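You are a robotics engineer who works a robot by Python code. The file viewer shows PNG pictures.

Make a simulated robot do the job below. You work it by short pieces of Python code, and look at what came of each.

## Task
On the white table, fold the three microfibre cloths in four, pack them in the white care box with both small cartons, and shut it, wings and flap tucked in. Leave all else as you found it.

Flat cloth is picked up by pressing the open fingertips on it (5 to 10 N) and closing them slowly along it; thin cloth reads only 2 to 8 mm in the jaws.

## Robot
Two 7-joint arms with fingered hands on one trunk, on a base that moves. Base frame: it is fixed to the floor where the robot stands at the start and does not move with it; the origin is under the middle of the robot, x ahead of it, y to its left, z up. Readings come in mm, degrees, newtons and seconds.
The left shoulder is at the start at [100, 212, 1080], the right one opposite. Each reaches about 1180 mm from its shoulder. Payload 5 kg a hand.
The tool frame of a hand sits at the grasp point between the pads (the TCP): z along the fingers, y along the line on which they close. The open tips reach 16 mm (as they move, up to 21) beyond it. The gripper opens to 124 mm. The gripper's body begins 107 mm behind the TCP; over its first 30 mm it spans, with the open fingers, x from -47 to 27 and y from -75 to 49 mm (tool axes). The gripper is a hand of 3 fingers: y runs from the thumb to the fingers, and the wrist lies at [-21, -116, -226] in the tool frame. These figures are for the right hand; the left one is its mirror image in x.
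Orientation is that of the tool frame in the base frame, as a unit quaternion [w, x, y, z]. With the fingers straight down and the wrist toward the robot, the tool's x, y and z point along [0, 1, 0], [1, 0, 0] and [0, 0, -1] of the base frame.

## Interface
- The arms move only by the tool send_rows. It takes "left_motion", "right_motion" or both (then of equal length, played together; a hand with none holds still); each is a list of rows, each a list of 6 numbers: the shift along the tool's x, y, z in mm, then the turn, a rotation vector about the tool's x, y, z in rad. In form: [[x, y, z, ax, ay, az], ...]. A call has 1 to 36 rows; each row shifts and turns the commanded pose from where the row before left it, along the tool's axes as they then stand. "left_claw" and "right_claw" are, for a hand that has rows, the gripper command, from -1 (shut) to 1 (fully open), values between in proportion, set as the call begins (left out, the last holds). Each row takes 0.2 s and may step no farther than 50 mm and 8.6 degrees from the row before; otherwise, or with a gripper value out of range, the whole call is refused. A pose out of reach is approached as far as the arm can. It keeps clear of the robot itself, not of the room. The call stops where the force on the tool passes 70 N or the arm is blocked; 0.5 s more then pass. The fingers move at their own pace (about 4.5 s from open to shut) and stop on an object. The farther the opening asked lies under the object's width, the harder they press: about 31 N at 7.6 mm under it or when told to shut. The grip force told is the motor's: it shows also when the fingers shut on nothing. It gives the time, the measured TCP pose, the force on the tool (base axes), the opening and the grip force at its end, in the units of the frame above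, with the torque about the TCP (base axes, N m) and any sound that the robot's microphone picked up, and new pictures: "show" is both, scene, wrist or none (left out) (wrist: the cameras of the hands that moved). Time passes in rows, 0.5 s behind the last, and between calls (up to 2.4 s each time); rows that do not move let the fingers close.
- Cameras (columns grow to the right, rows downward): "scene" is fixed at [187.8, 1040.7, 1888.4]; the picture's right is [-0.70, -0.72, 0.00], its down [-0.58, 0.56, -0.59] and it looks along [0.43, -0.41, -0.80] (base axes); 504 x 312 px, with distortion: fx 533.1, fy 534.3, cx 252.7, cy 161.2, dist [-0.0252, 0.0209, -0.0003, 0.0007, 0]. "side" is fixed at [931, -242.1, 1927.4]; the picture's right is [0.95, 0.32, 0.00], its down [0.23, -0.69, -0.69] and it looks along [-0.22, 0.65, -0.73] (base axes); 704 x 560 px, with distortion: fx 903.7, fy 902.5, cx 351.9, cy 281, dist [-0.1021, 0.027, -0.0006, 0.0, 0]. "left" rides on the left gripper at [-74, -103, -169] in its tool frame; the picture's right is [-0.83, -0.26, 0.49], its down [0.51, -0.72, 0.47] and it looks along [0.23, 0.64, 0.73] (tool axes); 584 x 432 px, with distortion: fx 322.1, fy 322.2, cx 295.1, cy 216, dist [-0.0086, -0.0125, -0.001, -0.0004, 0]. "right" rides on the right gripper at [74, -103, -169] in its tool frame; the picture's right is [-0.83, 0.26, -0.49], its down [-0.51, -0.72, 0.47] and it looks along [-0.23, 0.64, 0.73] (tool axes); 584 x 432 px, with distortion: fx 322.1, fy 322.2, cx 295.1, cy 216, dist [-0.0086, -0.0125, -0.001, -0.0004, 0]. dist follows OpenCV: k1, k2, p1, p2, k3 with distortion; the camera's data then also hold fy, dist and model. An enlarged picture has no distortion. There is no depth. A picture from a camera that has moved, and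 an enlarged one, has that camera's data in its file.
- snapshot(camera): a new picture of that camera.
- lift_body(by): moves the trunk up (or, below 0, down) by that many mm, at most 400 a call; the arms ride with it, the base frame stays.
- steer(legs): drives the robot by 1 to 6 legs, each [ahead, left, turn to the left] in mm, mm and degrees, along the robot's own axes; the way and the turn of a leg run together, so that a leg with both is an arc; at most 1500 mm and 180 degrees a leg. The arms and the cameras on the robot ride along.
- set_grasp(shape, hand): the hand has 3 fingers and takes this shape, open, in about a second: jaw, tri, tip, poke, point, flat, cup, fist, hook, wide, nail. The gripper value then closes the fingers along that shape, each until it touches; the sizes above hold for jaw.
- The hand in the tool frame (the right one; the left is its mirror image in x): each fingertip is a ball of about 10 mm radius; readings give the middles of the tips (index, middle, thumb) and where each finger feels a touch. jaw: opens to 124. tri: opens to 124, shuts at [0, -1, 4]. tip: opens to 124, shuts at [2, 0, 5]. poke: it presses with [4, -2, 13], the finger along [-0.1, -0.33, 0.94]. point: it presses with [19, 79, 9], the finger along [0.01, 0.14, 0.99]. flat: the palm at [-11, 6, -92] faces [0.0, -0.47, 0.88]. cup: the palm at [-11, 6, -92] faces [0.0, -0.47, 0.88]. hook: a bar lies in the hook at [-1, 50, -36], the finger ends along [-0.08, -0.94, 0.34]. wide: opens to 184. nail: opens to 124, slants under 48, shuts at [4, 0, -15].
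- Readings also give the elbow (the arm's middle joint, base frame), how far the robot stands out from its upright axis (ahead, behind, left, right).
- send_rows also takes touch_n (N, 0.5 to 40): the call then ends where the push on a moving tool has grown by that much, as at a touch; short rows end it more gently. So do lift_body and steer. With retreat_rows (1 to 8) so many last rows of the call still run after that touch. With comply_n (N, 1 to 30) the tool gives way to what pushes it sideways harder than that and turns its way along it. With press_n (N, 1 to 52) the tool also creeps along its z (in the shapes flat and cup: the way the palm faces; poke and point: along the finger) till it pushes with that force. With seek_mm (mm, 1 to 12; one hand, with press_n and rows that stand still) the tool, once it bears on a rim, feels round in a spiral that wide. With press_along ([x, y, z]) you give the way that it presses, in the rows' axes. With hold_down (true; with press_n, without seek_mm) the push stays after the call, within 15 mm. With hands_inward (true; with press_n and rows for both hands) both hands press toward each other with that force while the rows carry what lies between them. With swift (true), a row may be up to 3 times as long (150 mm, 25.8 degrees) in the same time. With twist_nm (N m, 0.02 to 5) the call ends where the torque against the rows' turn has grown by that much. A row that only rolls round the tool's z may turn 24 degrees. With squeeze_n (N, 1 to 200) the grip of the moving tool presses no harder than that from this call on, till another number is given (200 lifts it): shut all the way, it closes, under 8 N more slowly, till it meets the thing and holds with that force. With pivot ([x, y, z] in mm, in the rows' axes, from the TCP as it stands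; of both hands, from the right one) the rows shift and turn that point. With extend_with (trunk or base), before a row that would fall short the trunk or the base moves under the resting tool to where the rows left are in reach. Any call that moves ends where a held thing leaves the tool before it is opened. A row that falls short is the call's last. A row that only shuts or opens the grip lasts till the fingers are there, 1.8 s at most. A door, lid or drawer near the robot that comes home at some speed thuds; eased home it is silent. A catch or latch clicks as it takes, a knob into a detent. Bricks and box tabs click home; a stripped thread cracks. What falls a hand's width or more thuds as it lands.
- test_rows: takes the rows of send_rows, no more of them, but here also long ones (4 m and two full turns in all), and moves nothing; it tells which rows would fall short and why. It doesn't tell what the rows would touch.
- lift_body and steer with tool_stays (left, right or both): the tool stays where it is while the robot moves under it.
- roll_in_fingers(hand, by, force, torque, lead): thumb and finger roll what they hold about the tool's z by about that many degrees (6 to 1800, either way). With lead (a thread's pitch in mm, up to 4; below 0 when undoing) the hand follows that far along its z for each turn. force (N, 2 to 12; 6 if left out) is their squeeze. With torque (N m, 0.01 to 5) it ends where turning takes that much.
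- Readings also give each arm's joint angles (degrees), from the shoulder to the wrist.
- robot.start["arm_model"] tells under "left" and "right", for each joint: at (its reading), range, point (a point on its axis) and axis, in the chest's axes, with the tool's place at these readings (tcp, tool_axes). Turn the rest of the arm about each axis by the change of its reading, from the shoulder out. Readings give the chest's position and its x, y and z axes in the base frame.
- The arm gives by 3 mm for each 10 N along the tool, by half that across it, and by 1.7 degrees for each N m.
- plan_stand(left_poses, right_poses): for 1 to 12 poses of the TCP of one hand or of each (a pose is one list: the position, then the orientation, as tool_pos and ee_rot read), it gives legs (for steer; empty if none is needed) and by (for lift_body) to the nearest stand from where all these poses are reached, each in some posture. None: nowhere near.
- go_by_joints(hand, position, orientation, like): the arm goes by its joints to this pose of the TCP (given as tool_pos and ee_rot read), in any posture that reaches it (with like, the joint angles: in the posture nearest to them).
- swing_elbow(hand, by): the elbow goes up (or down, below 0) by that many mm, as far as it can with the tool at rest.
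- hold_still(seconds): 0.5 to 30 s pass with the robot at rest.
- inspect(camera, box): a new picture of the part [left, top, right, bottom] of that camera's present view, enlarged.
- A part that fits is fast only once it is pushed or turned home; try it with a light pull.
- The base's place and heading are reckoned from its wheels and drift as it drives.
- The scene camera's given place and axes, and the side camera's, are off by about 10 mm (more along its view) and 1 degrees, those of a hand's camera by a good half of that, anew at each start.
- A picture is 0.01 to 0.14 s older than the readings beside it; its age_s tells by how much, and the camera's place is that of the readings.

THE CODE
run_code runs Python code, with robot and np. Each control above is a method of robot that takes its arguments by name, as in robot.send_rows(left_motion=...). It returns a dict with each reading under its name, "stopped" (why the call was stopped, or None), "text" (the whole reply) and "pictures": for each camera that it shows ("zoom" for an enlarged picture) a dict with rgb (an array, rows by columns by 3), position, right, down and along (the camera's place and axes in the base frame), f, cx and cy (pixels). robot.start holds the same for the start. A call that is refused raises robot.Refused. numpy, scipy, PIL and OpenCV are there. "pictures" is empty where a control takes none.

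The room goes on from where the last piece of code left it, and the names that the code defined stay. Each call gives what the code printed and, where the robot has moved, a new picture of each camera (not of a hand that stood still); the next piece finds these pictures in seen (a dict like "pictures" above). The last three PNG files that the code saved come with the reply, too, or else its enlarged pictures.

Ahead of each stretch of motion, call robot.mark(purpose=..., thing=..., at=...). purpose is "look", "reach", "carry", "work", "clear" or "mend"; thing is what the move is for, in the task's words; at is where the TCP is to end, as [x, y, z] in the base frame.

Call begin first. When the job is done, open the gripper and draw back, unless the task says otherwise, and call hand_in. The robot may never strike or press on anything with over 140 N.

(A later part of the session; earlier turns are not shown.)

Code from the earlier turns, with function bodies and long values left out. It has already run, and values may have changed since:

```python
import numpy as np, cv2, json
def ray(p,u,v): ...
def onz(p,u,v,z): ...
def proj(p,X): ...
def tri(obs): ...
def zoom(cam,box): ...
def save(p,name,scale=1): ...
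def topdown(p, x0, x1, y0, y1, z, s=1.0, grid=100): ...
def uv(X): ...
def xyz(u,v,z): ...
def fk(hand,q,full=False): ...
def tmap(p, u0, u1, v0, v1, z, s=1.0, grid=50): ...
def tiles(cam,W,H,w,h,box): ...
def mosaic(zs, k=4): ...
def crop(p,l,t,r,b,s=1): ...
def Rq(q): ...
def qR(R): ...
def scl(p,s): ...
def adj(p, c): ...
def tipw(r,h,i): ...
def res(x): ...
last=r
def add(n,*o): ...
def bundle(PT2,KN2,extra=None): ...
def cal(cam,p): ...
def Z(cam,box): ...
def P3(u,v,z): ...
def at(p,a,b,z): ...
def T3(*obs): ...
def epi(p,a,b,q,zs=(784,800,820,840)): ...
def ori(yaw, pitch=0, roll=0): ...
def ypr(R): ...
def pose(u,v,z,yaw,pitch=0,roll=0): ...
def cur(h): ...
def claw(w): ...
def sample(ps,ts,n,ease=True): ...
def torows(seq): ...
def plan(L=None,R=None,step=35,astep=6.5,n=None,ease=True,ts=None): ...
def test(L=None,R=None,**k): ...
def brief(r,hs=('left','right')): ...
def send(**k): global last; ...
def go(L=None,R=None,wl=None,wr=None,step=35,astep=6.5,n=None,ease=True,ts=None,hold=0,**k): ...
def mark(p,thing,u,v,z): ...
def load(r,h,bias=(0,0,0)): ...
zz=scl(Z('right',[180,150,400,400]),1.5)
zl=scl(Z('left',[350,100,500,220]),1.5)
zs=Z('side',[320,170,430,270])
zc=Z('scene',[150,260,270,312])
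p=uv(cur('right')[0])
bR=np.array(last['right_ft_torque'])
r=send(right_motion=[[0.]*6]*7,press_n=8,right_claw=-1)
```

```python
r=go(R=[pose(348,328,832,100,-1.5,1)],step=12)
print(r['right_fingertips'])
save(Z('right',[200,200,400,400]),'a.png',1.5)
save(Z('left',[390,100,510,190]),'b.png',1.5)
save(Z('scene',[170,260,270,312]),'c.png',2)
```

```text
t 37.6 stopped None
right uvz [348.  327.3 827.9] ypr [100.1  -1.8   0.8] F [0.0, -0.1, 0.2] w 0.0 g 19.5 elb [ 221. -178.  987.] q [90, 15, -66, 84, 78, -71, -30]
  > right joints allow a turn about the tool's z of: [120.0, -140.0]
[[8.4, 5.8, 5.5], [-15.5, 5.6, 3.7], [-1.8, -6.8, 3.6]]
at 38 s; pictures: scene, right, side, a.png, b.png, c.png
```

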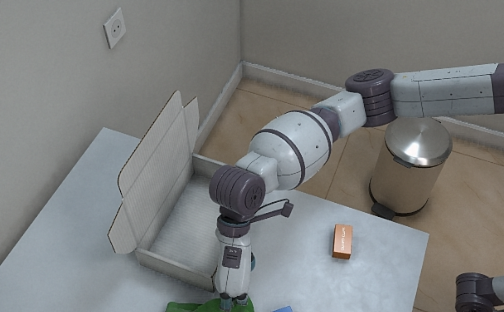

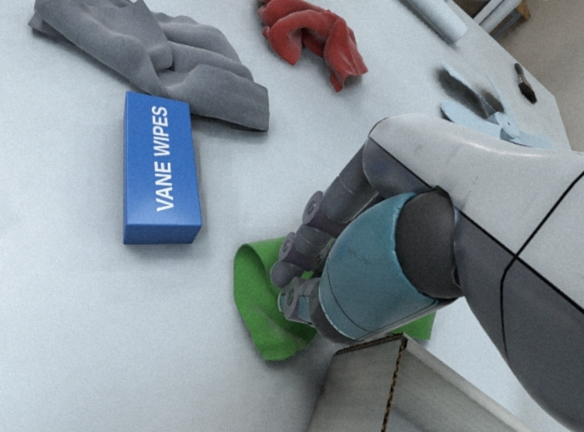

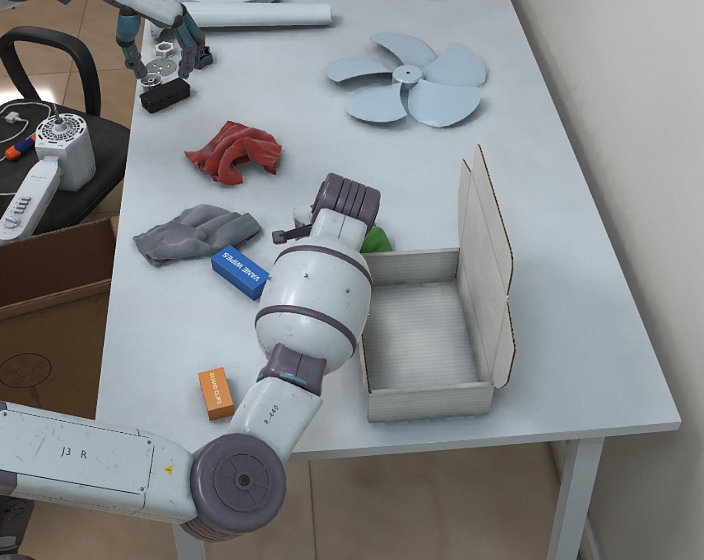

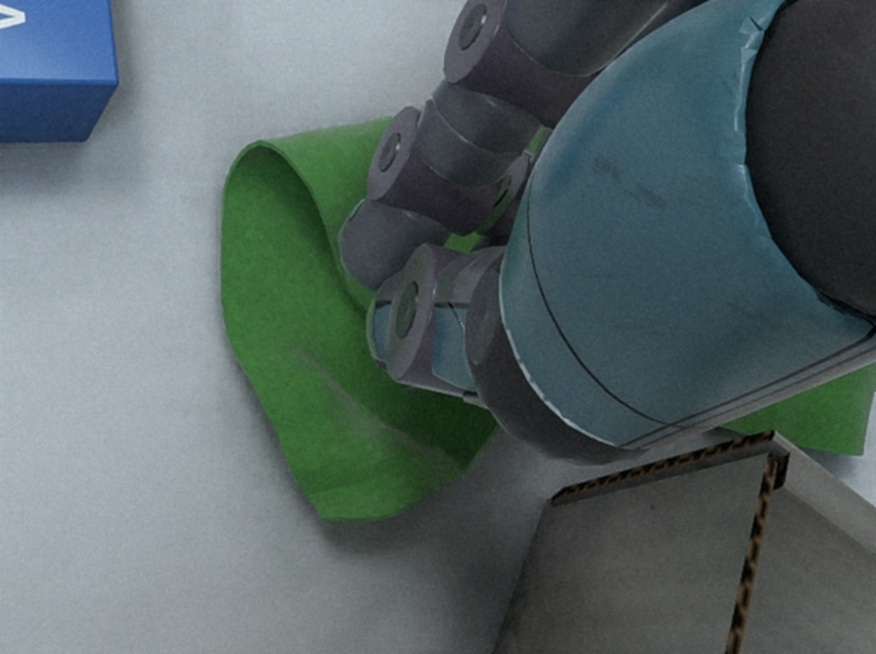

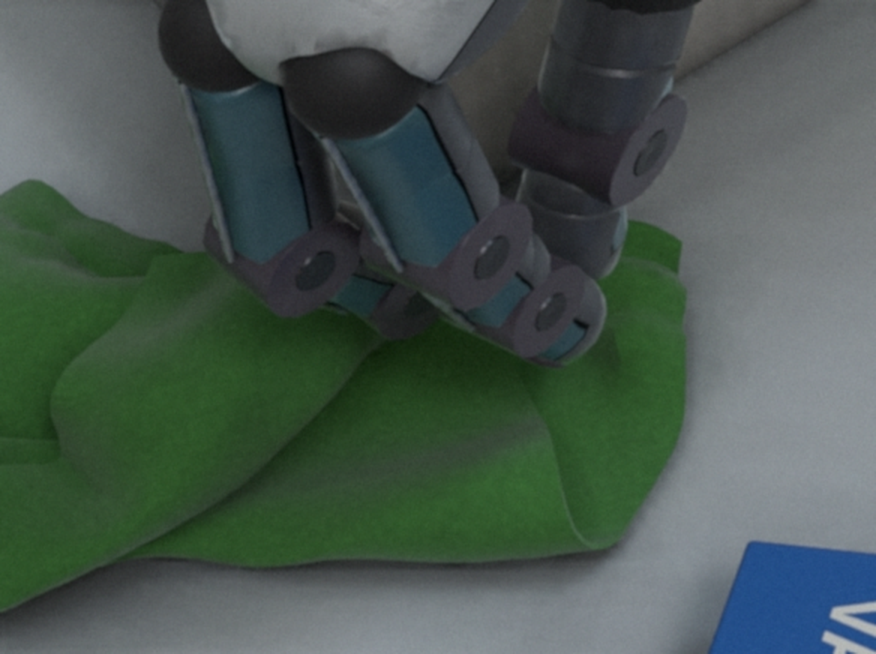

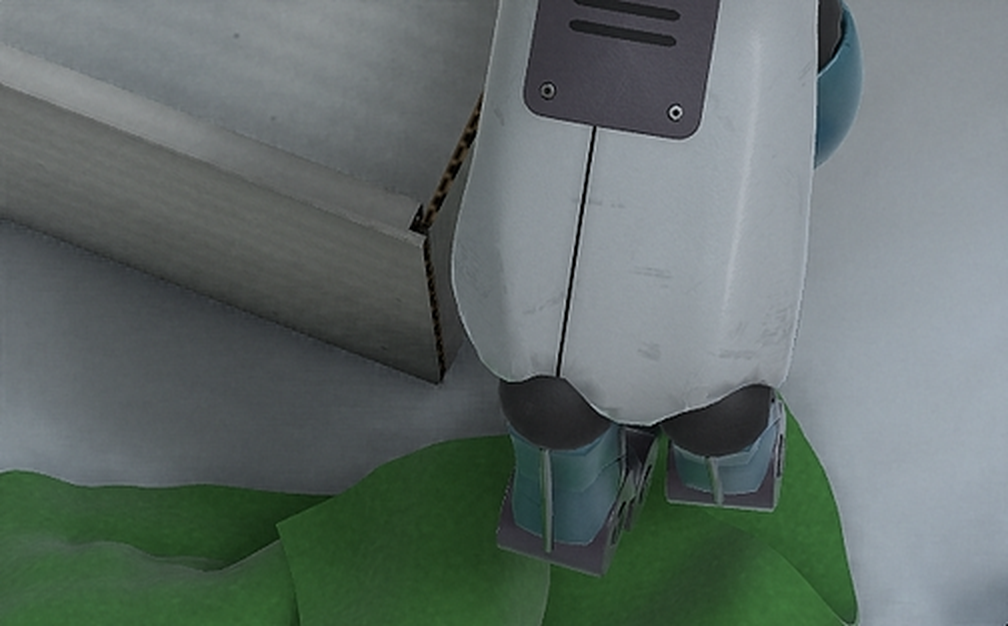

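```python
zz=scl(Z('right',[200,200,400,400]),1.5)
print([at(zz,a,b,784) for a,b in [(320,517),(395,515),(460,470),(225,320)]])
mark('mend','green microfibre cloth',352,345,796)
r=go(R=[pose(352,346,826,97,-1)],wr=62,n=4,hold=7)
bR=np.array(last['right_ft_torque'])
r=go(R=[pose(352,346,800,97,-1)],step=12)
r=send(right_motion=[[0.]*6]*6,press_n=8)
print(load(r,'right',bR),r['right_fingertips'],[uv(tipw(last,'right',i)) for i in range(3)])
save(Z('right',[180,160,420,420]),'a.png',1.5)
save(Z('left',[370,100,510,205]),'b.png',1.5)
```

```text
[array([361.1, 293. , 784. ]), array([375.7, 302. , 784. ]), array([385.3, 318.3, 784. ]), array([323.1, 315.4, 784. ])]
t 40.6 stopped None
right uvz [352.6 346.1 825.5] ypr [97.  -0.9  0.1] F [0.0, -0.2, -0.1] w 61.5 g 0.1 elb [ 219. -166.  984.] q [90, 14, -66, 83, 75, -69, -27]
  > left_mean force: [-0.04, -0.25, -0.07]
  > right_mean force: [0.08, -0.1, -0.05]
  > right joints allow a turn about the tool's z of: [120.0, -140.0]
t 41.7 stopped None
right uvz [351.8 346.1 800.2] ypr [97.  -0.9  0. ] F [0.3, 0.0, 0.5] w 61.5 g 0.1 elb [ 213. -166.  972.] q [89, 14, -66, 82, 74, -67, -28]
  > right joints allow a turn about the tool's z of: [120.0, -140.0]
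t 43.3 stopped None
right uvz [351.3 346.2 797. ] ypr [97.  -0.3 -0.2] F [0.2, -0.1, 7.6] w 62.1 g 0.0 elb [ 211. -168.  969.] q [88, 14, -66, 82, 74, -67, -29]
  > left_mean force: [-0.08, -0.25, -0.05]
  > right_mean force: [0.45, 0.48, 5.93]
  > right joints allow a turn about the tool's z of: [120.0, -140.0]
[-22.1  37.6] [[7.6, 39.5, 5.0], [-16.0, 40.3, 4.1], [-0.3, -42.1, 3.0]] [array([339. , 384.4, 791.8]), array([362.3, 388.1, 792.7]), array([356.8, 304.4, 794.2])]
at 43 s; pictures: scene, right, side, a.png, b.png
```

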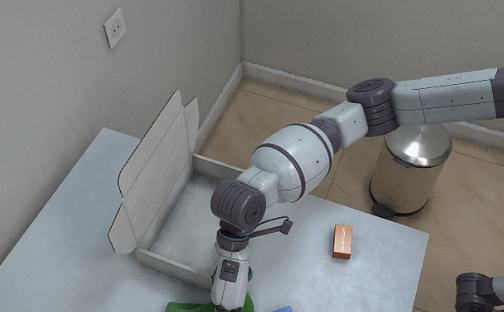

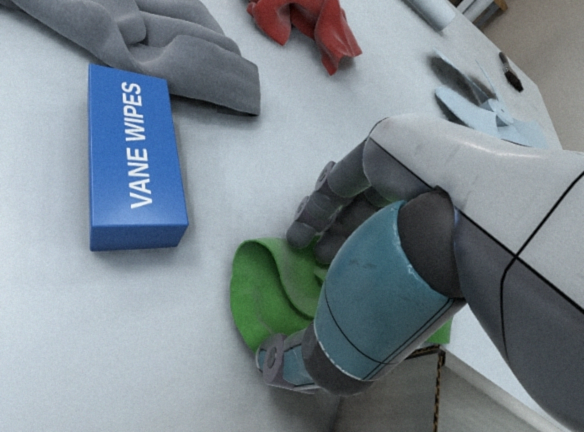

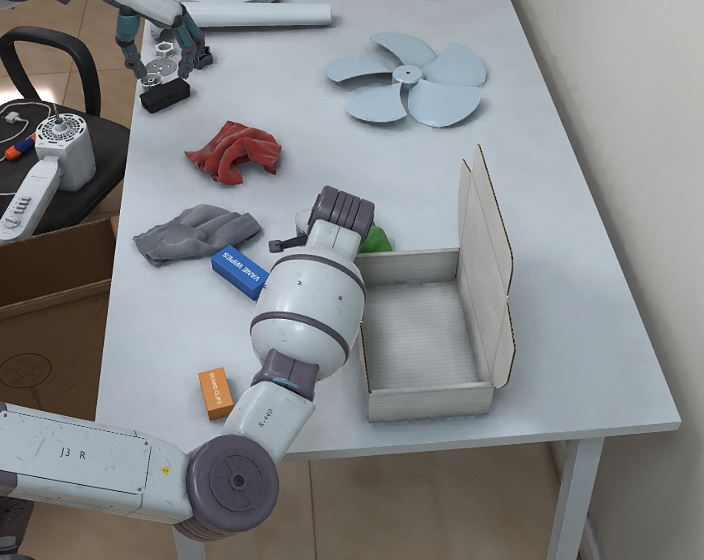

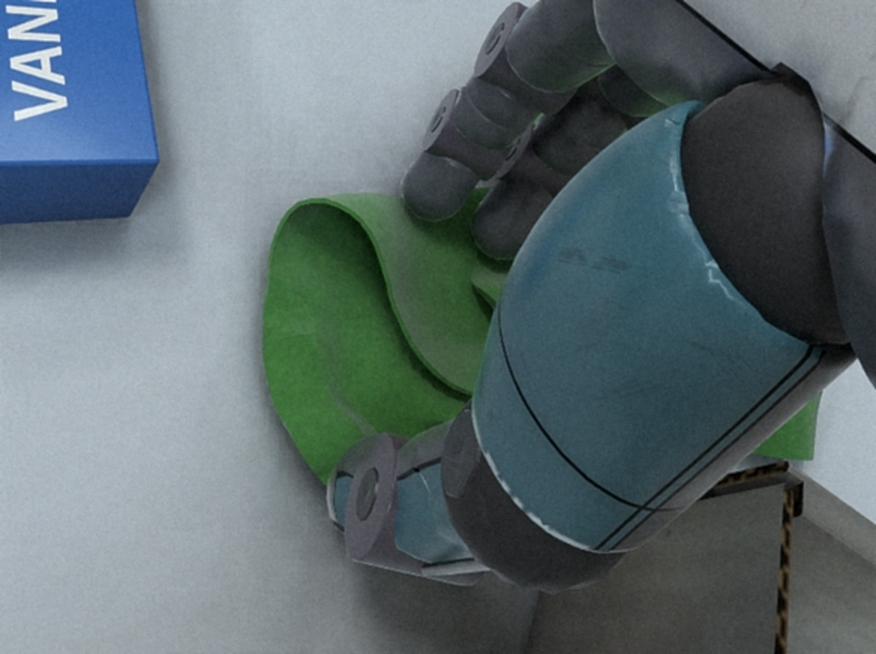

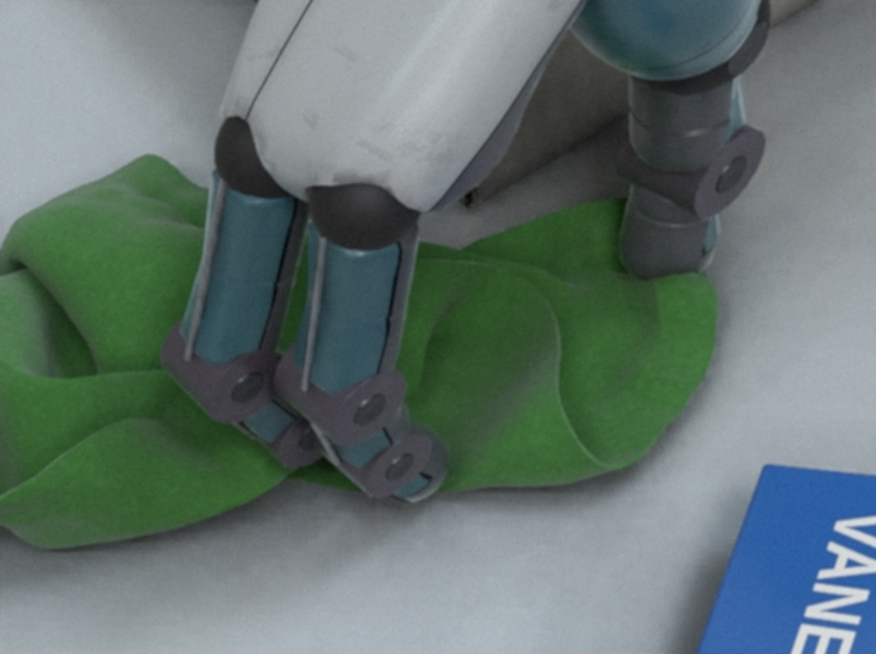

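```python
p=uv(cur('right')[0])
r=go(R=[pose(p[0],p[1],p[2]-0.8,97,1.0,-0.5)],n=2,hold=2,press_n=10)
print(load(r,'right',bR))
r=send(right_motion=[[0.]*6]*14,press_n=10,right_claw=-1)
print(load(r,'right',bR),r['right_fingertips'],[uv(tipw(last,'right',i)) for i in range(3)])
save(Z('right',[200,200,400,400]),'a.png',1.5)
save(Z('left',[390,110,510,200]),'b.png',1.5)
save(Z('scene',[170,260,270,312]),'c.png',2)
```

```text
t 44.6 stopped None
right uvz [351.6 345.8 796.7] ypr [97.   0.9 -0.5] F [0.0, -1.1, 9.7] w 61.8 g 0.1 elb [ 208. -172.  965.] q [88, 14, -65, 83, 74, -66, -30]
  > left_mean force: [-0.11, -0.41, -0.11]
  > right_mean force: [-0.03, -1.1, 9.42]
  > right joints allow a turn about the tool's z of: [120.0, -140.0]
[-12.5  20.9]
t 50.4 stopped None
right uvz [351.7 344.9 796.1] ypr [97.   0.3 -0.3] F [0.0, -1.0, 10.4] w 0.0 g 30.8 elb [ 210. -170.  967.] q [88, 14, -66, 83, 74, -66, -29]
  > left_mean force: [-0.14, -0.41, -0.11]
  > right_mean force: [0.97, -1.57, 9.82]
  > right_touch: [-, -, [3.2, -17.9, 15.5]]
  > right joints allow a turn about the tool's z of: [120.0, -140.0]
[ -8.3 -17.9] [[10.0, 3.7, 3.9], [-16.0, 2.5, 2.9], [-1.1, -12.8, 3.9]] [array([341.3, 347.4, 792.2]), array([367.2, 349.4, 793.3]), array([354.3, 332.4, 792.1])]
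at 50 s; pictures: scene, right, side, a.png, b.png, c.png
```

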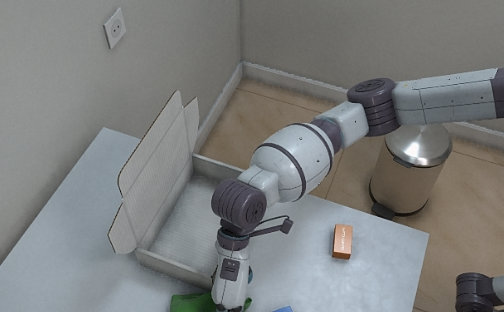

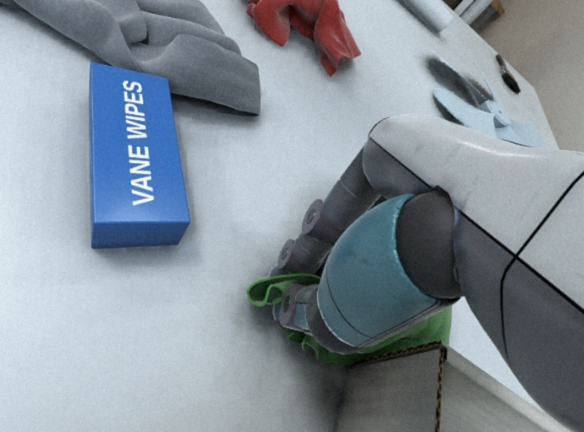

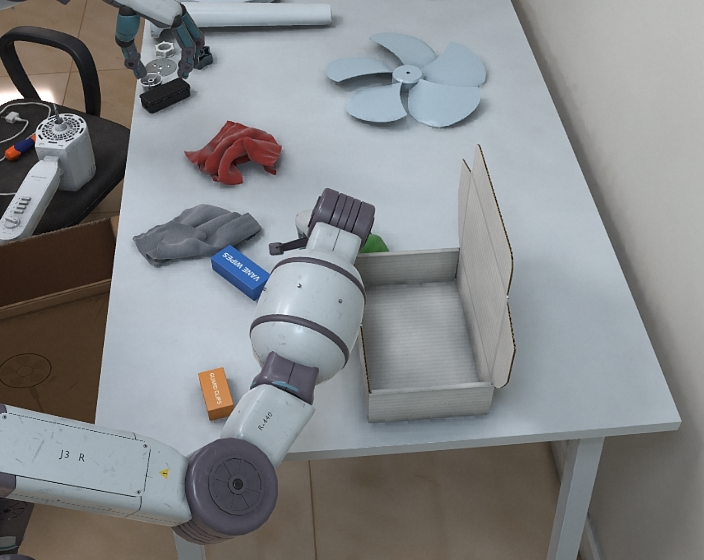

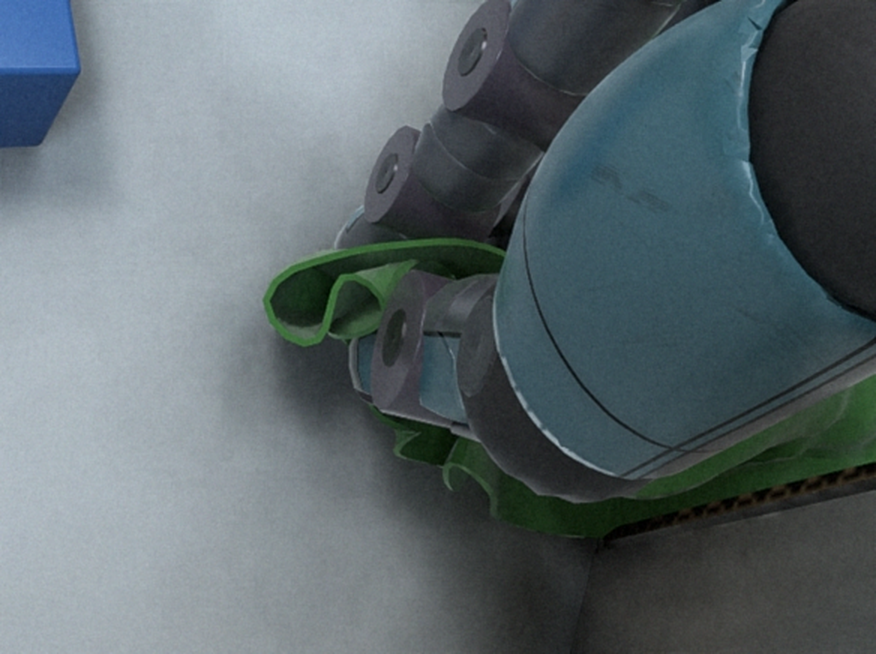

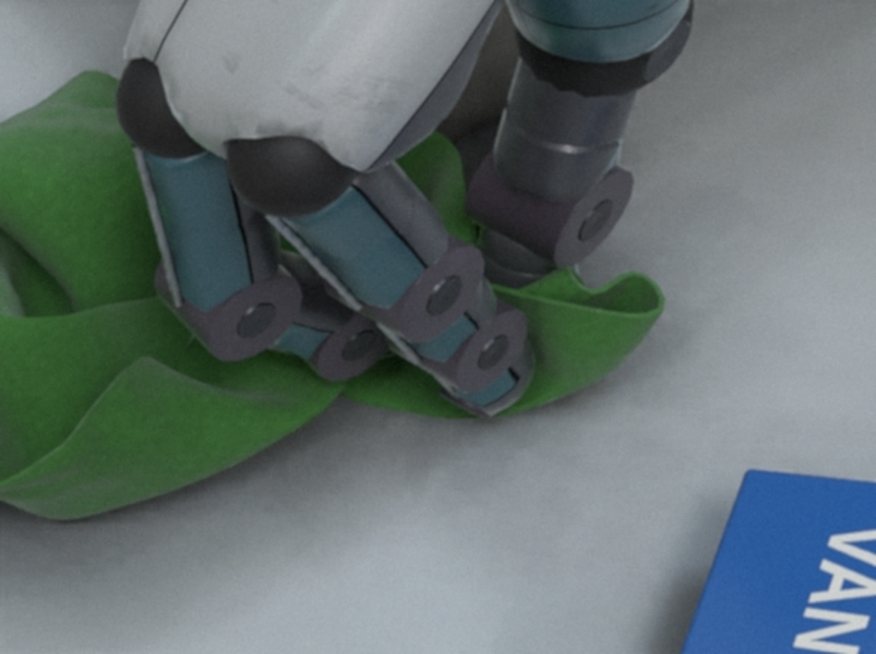

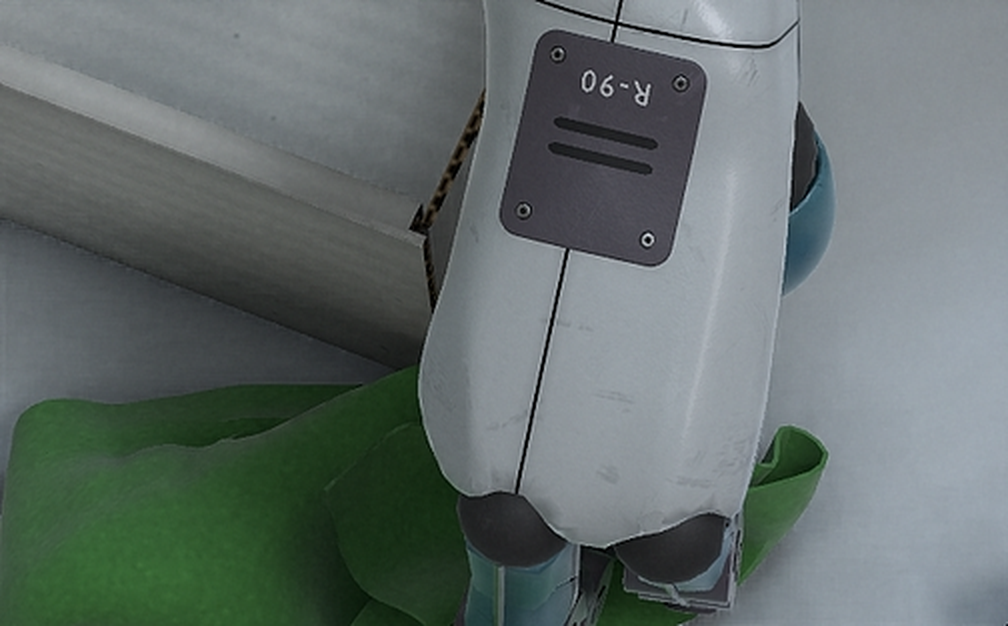

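```python
mark('work','green microfibre cloth',320,270,1130)
Rw=[pose(350,365,900,92),pose(340,350,1030,60),pose(320,270,1130,20)]
t=test(R=Rw,step=25)
r=go(R=Rw,step=25)
print(r['right_fingertips'])
save(Z('left',[330,0,584,200]),'b.png',1.5)
```

```text
21 rows: every row is in reach
right fingertips at the last pose, as now bent (base frame): [[523.0, 681.0, 1120.0], [540.0, 662.0, 1122.0], [518.0, 661.0, 1121.0]]
t 55.0 stopped None
right uvz [ 319.1  270.5 1124.4] ypr [20.  -0.1  0.2] F [0.1, -0.3, -0.1] w 0.0 g 31.2 elb [ 270. -194. 1177.] q [115, 18, -66, 110, 56, -104, 70]
  > right joints allow a turn about the tool's z of: [140.0, -220.0]
[[10.0, 3.7, 3.9], [-16.0, 2.5, 2.9], [-0.9, -12.4, 3.8]]
at 56 s; pictures: scene, right, side, b.png
```

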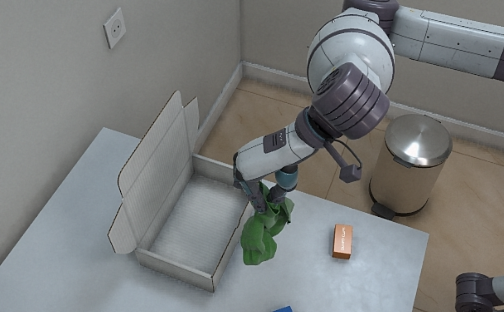

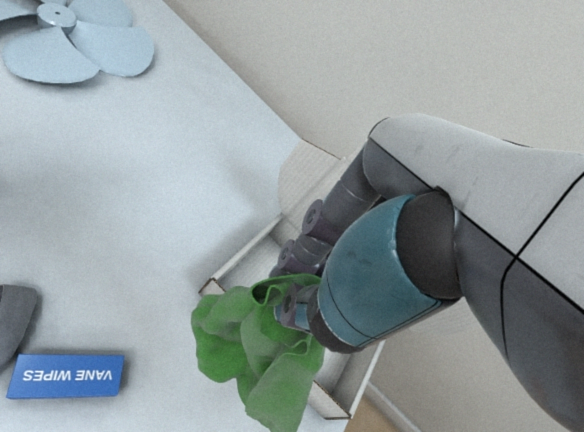

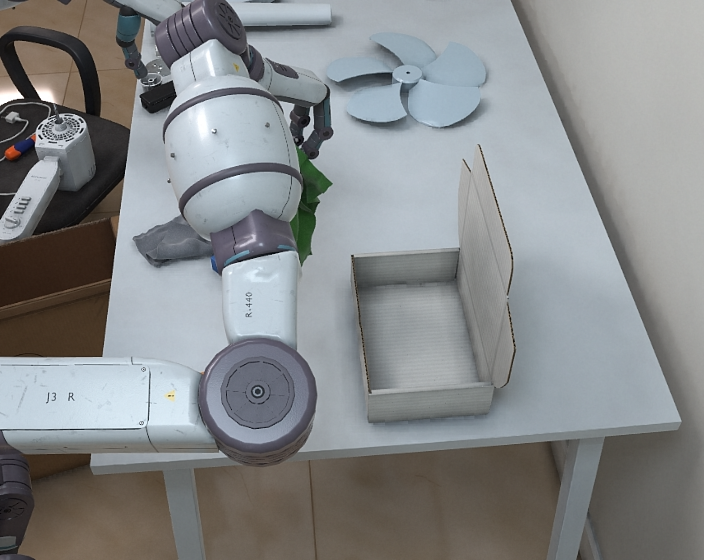

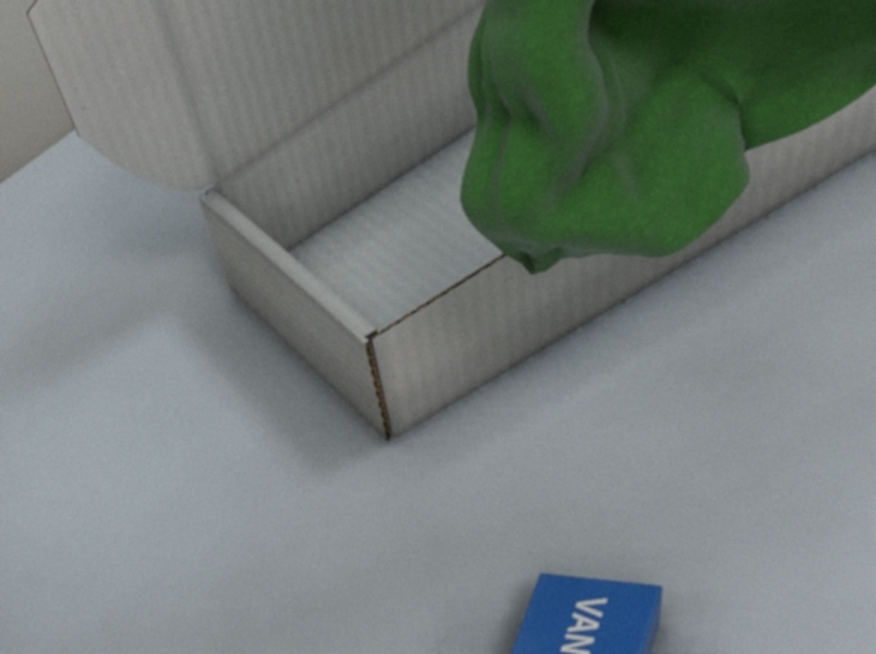

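```python
zc=Z('scene',[215,170,320,275]);zr_=Z('right',[170,260,350,432]);zs=Z('side',[260,130,370,280]);zl=Z('left',[440,0,584,110])
print(zc['rgb'].shape,zr_['rgb'].shape,zs['rgb'].shape)
zc=scl(zc,2.2);zr_=scl(zr_,1.8);zs=scl(zs,1.5)
save(zc,'a.png');save(zr_,'b.png');save(zs,'c.png')
```

```text
(313, 504, 3) (436, 584, 3) (563, 704, 3)
at 58 s; pictures: a.png, b.png, c.png
```

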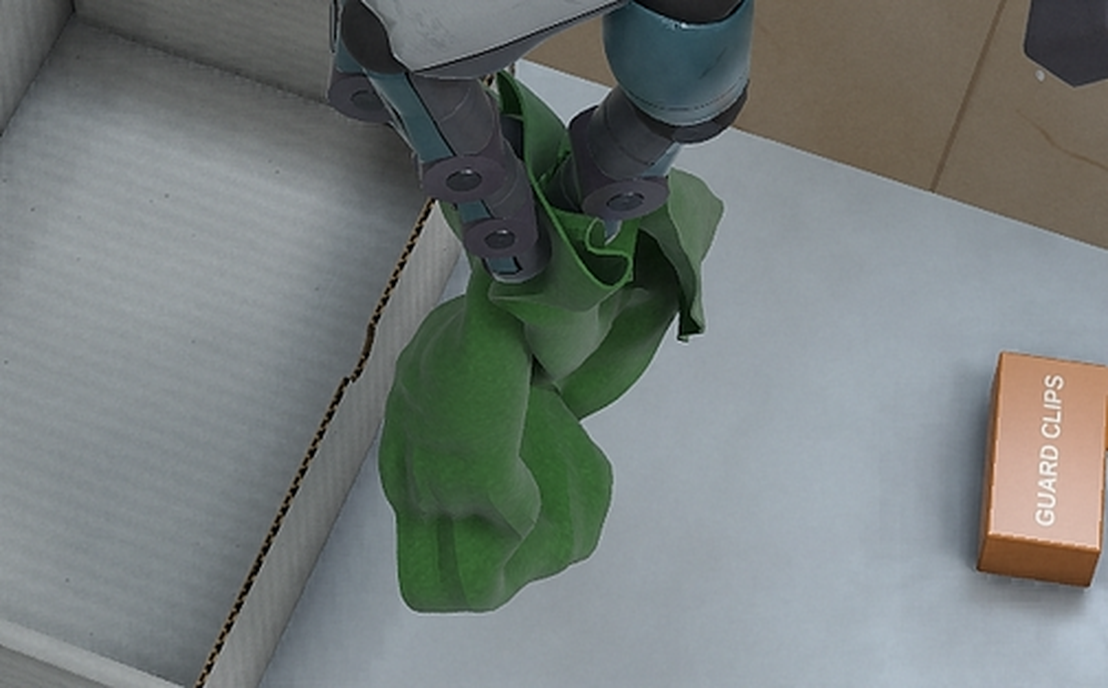

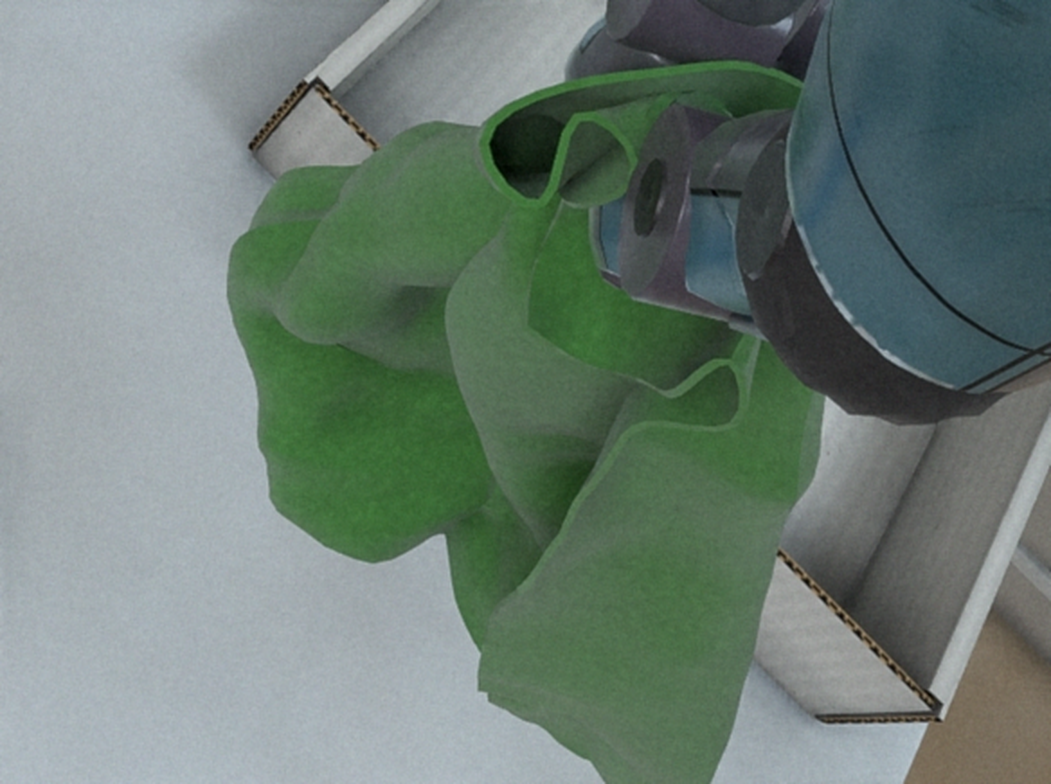

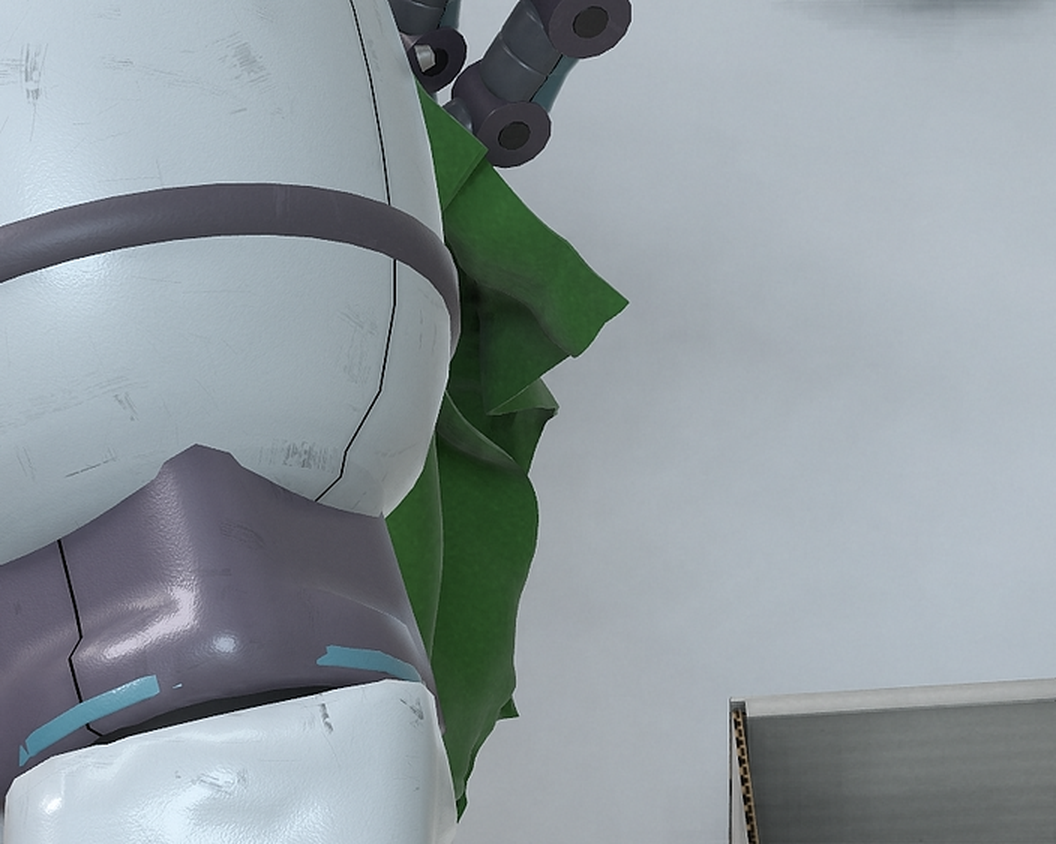

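```python
def epidraw(p,pts,q,zs=(800,1160),col=(255,0,0)):
    im=np.ascontiguousarray(np.asarray(q['rgb']).astype(np.uint8).copy())
    for i,(a,b) in enumerate(pts):
        o,d=ray(p,a,b)
        zz_=np.arange(zs[0],zs[1]+1,10);X=np.array([o+d*(z-o[2])/d[2] for z in zz_])
        ok=((X-q['position'])@q['along']>30)&((X-o)@d>0)
        w=proj(q,X)
        for z,(x,y),k in zip(zz_,w,ok):
            if k and abs(x)<5000 and abs(y)<5000:
                cv2.circle(im,(int(x),int(y)),2,col,-1)
                if z%50==0: cv2.putText(im,f'{i}:{z}',(int(x)+4,int(y)),0,.45,(255,255,0),1)
    return im
pts=[(628,302),(487,413),(517,716),(460,820)]
save(epidraw(zs,pts,zc),'a.png');save(epidraw(zs,pts,zr_),'b.png')
zl=scl(zl,1.8);save(epidraw(zs,pts,zl),'c.png')
```

```text
at 58 s; pictures: a.png, b.png, c.png
```

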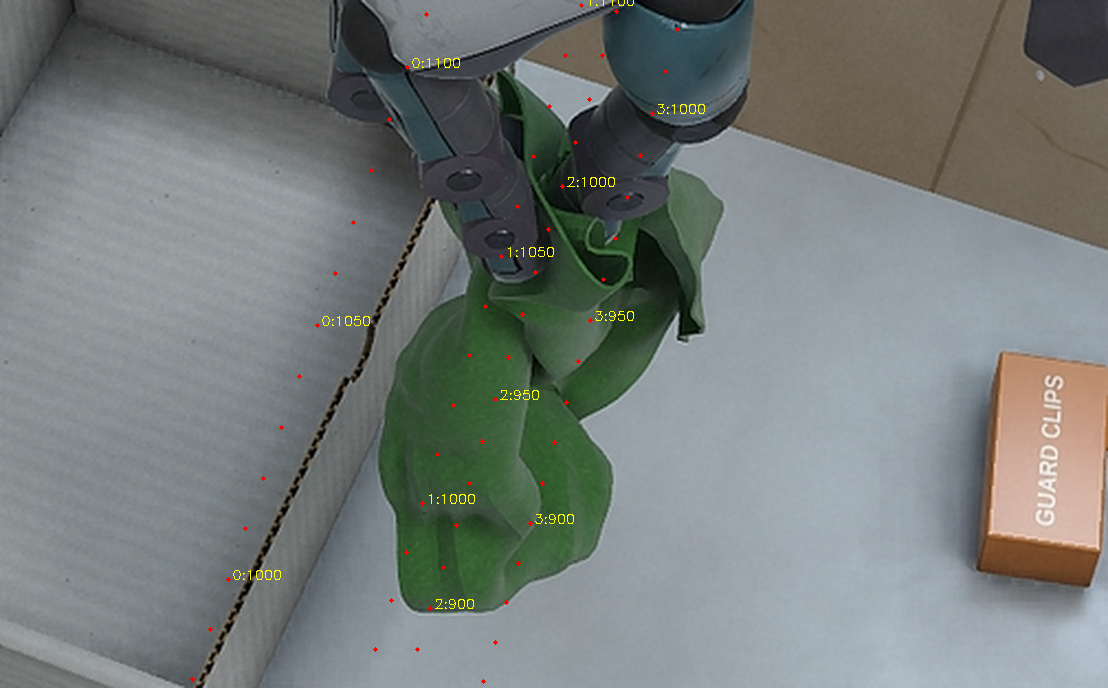

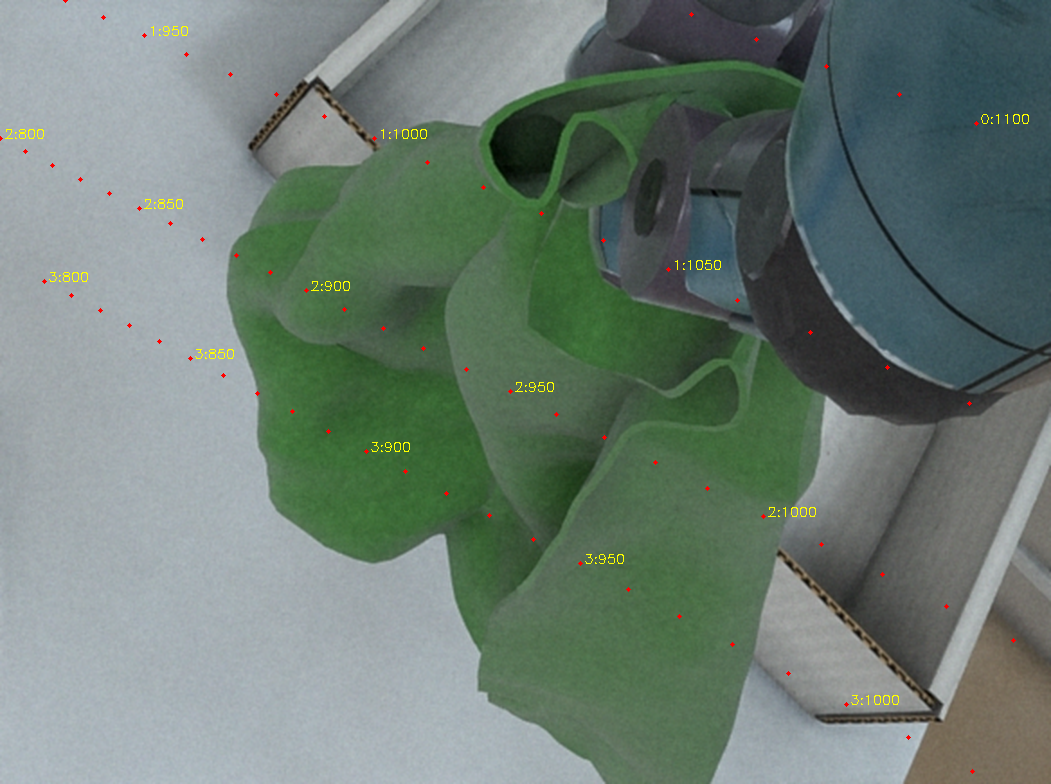

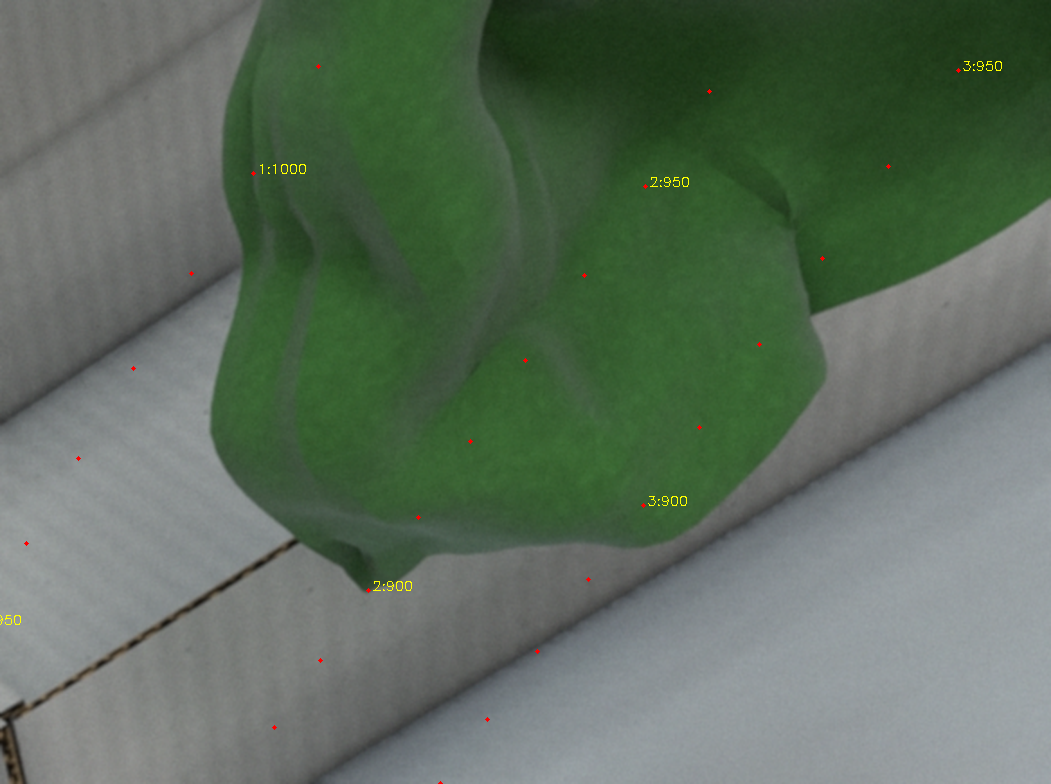

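```python
print('G4',T3((zs,517,716),(zl,367,590)))
mark('reach','green microfibre cloth',320,310,905)
Lw=[pose(290,440,950,0,0,-65)]
t=test(L=Lw)
r=go(L=Lw,wl=44)
zl=Z('left',[250,20,584,400]);zl=scl(zl,1.8);save(zl,'a.png')
```

```text
G4 (array([345.9, 283.5, 900.1]), [0.1, 0.1])
14 rows: every row is in reach
left fingertips at the last pose, as now bent (base frame): [[465.0, 820.0, 956.0], [462.0, 829.0, 935.0], [400.0, 796.0, 949.0]]
t 62.1 stopped None
left uvz [290.  439.5 949.7] ypr [ -0.3  -0.  -65.2] F [0.1, -1.5, -0.2] w 43.8 g 0.0 elb [-255.  636.  921.] q [44, 51, -5, 101, 109, -60, 18]
  > left joints allow a turn about the tool's z of: [120.0, -190.0]
at 62 s; pictures: scene, left, side, a.png
```

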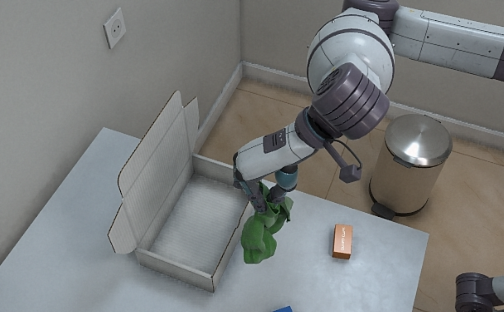

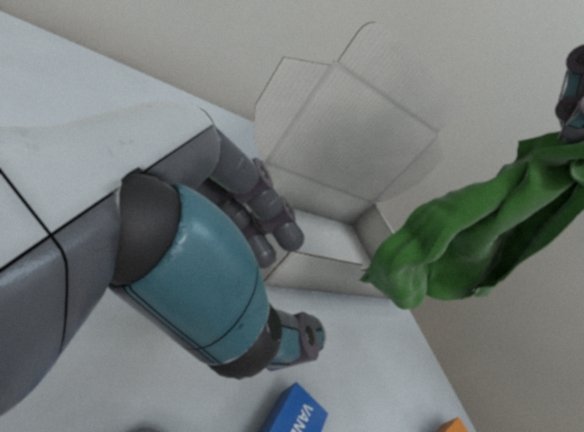

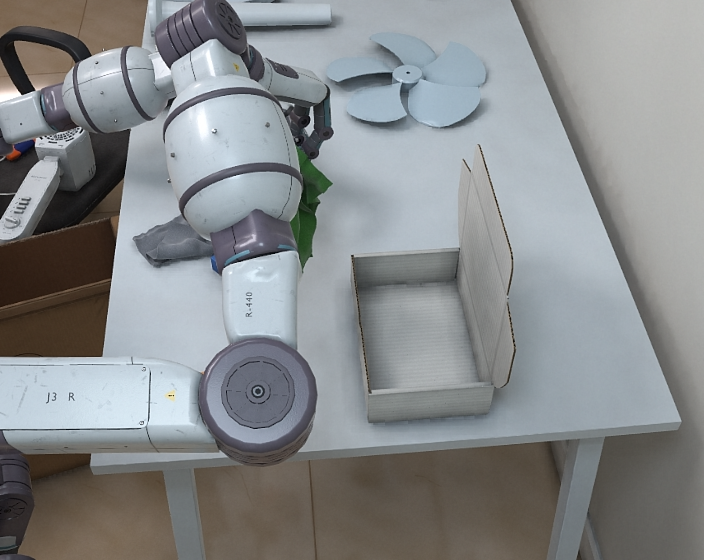

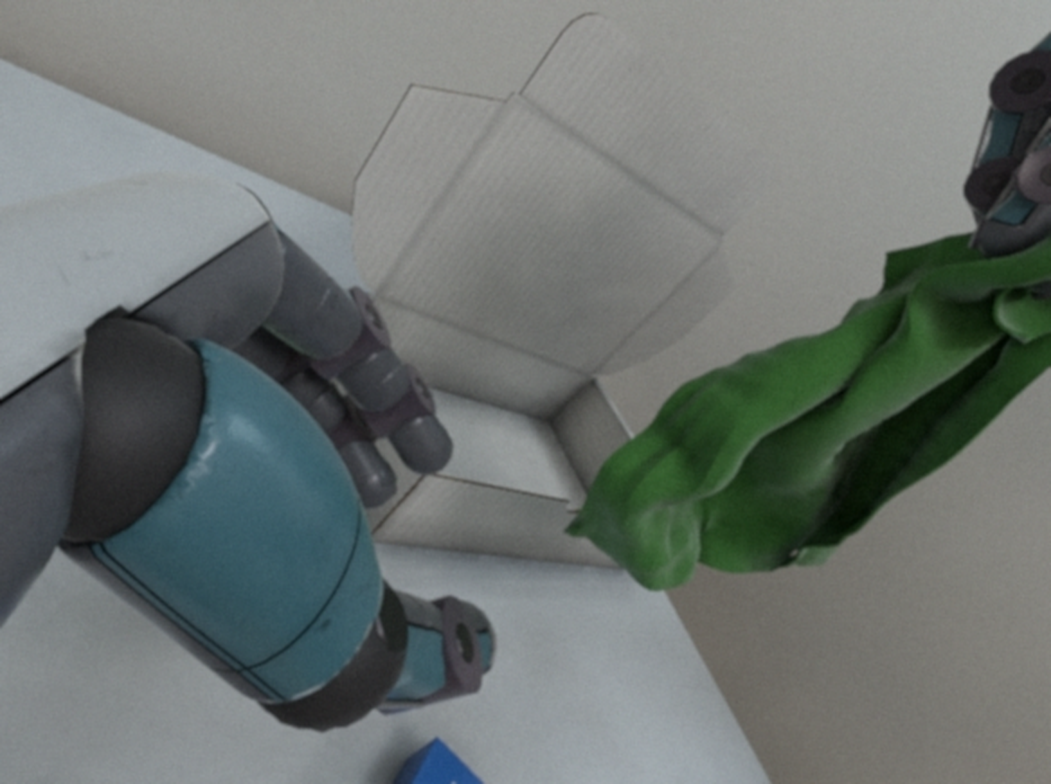

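```python
zl2=scl(Z('left',[345,190,515,320]),2);save(zl2,'a.png')
zl3=scl(Z('left',[440,100,584,260]),1.8);save(zl3,'b.png')
zs2=scl(Z('side',[275,190,345,280]),1.4);save(zs2,'c.png')
```

```text
at 62 s; pictures: a.png, b.png, c.png
```

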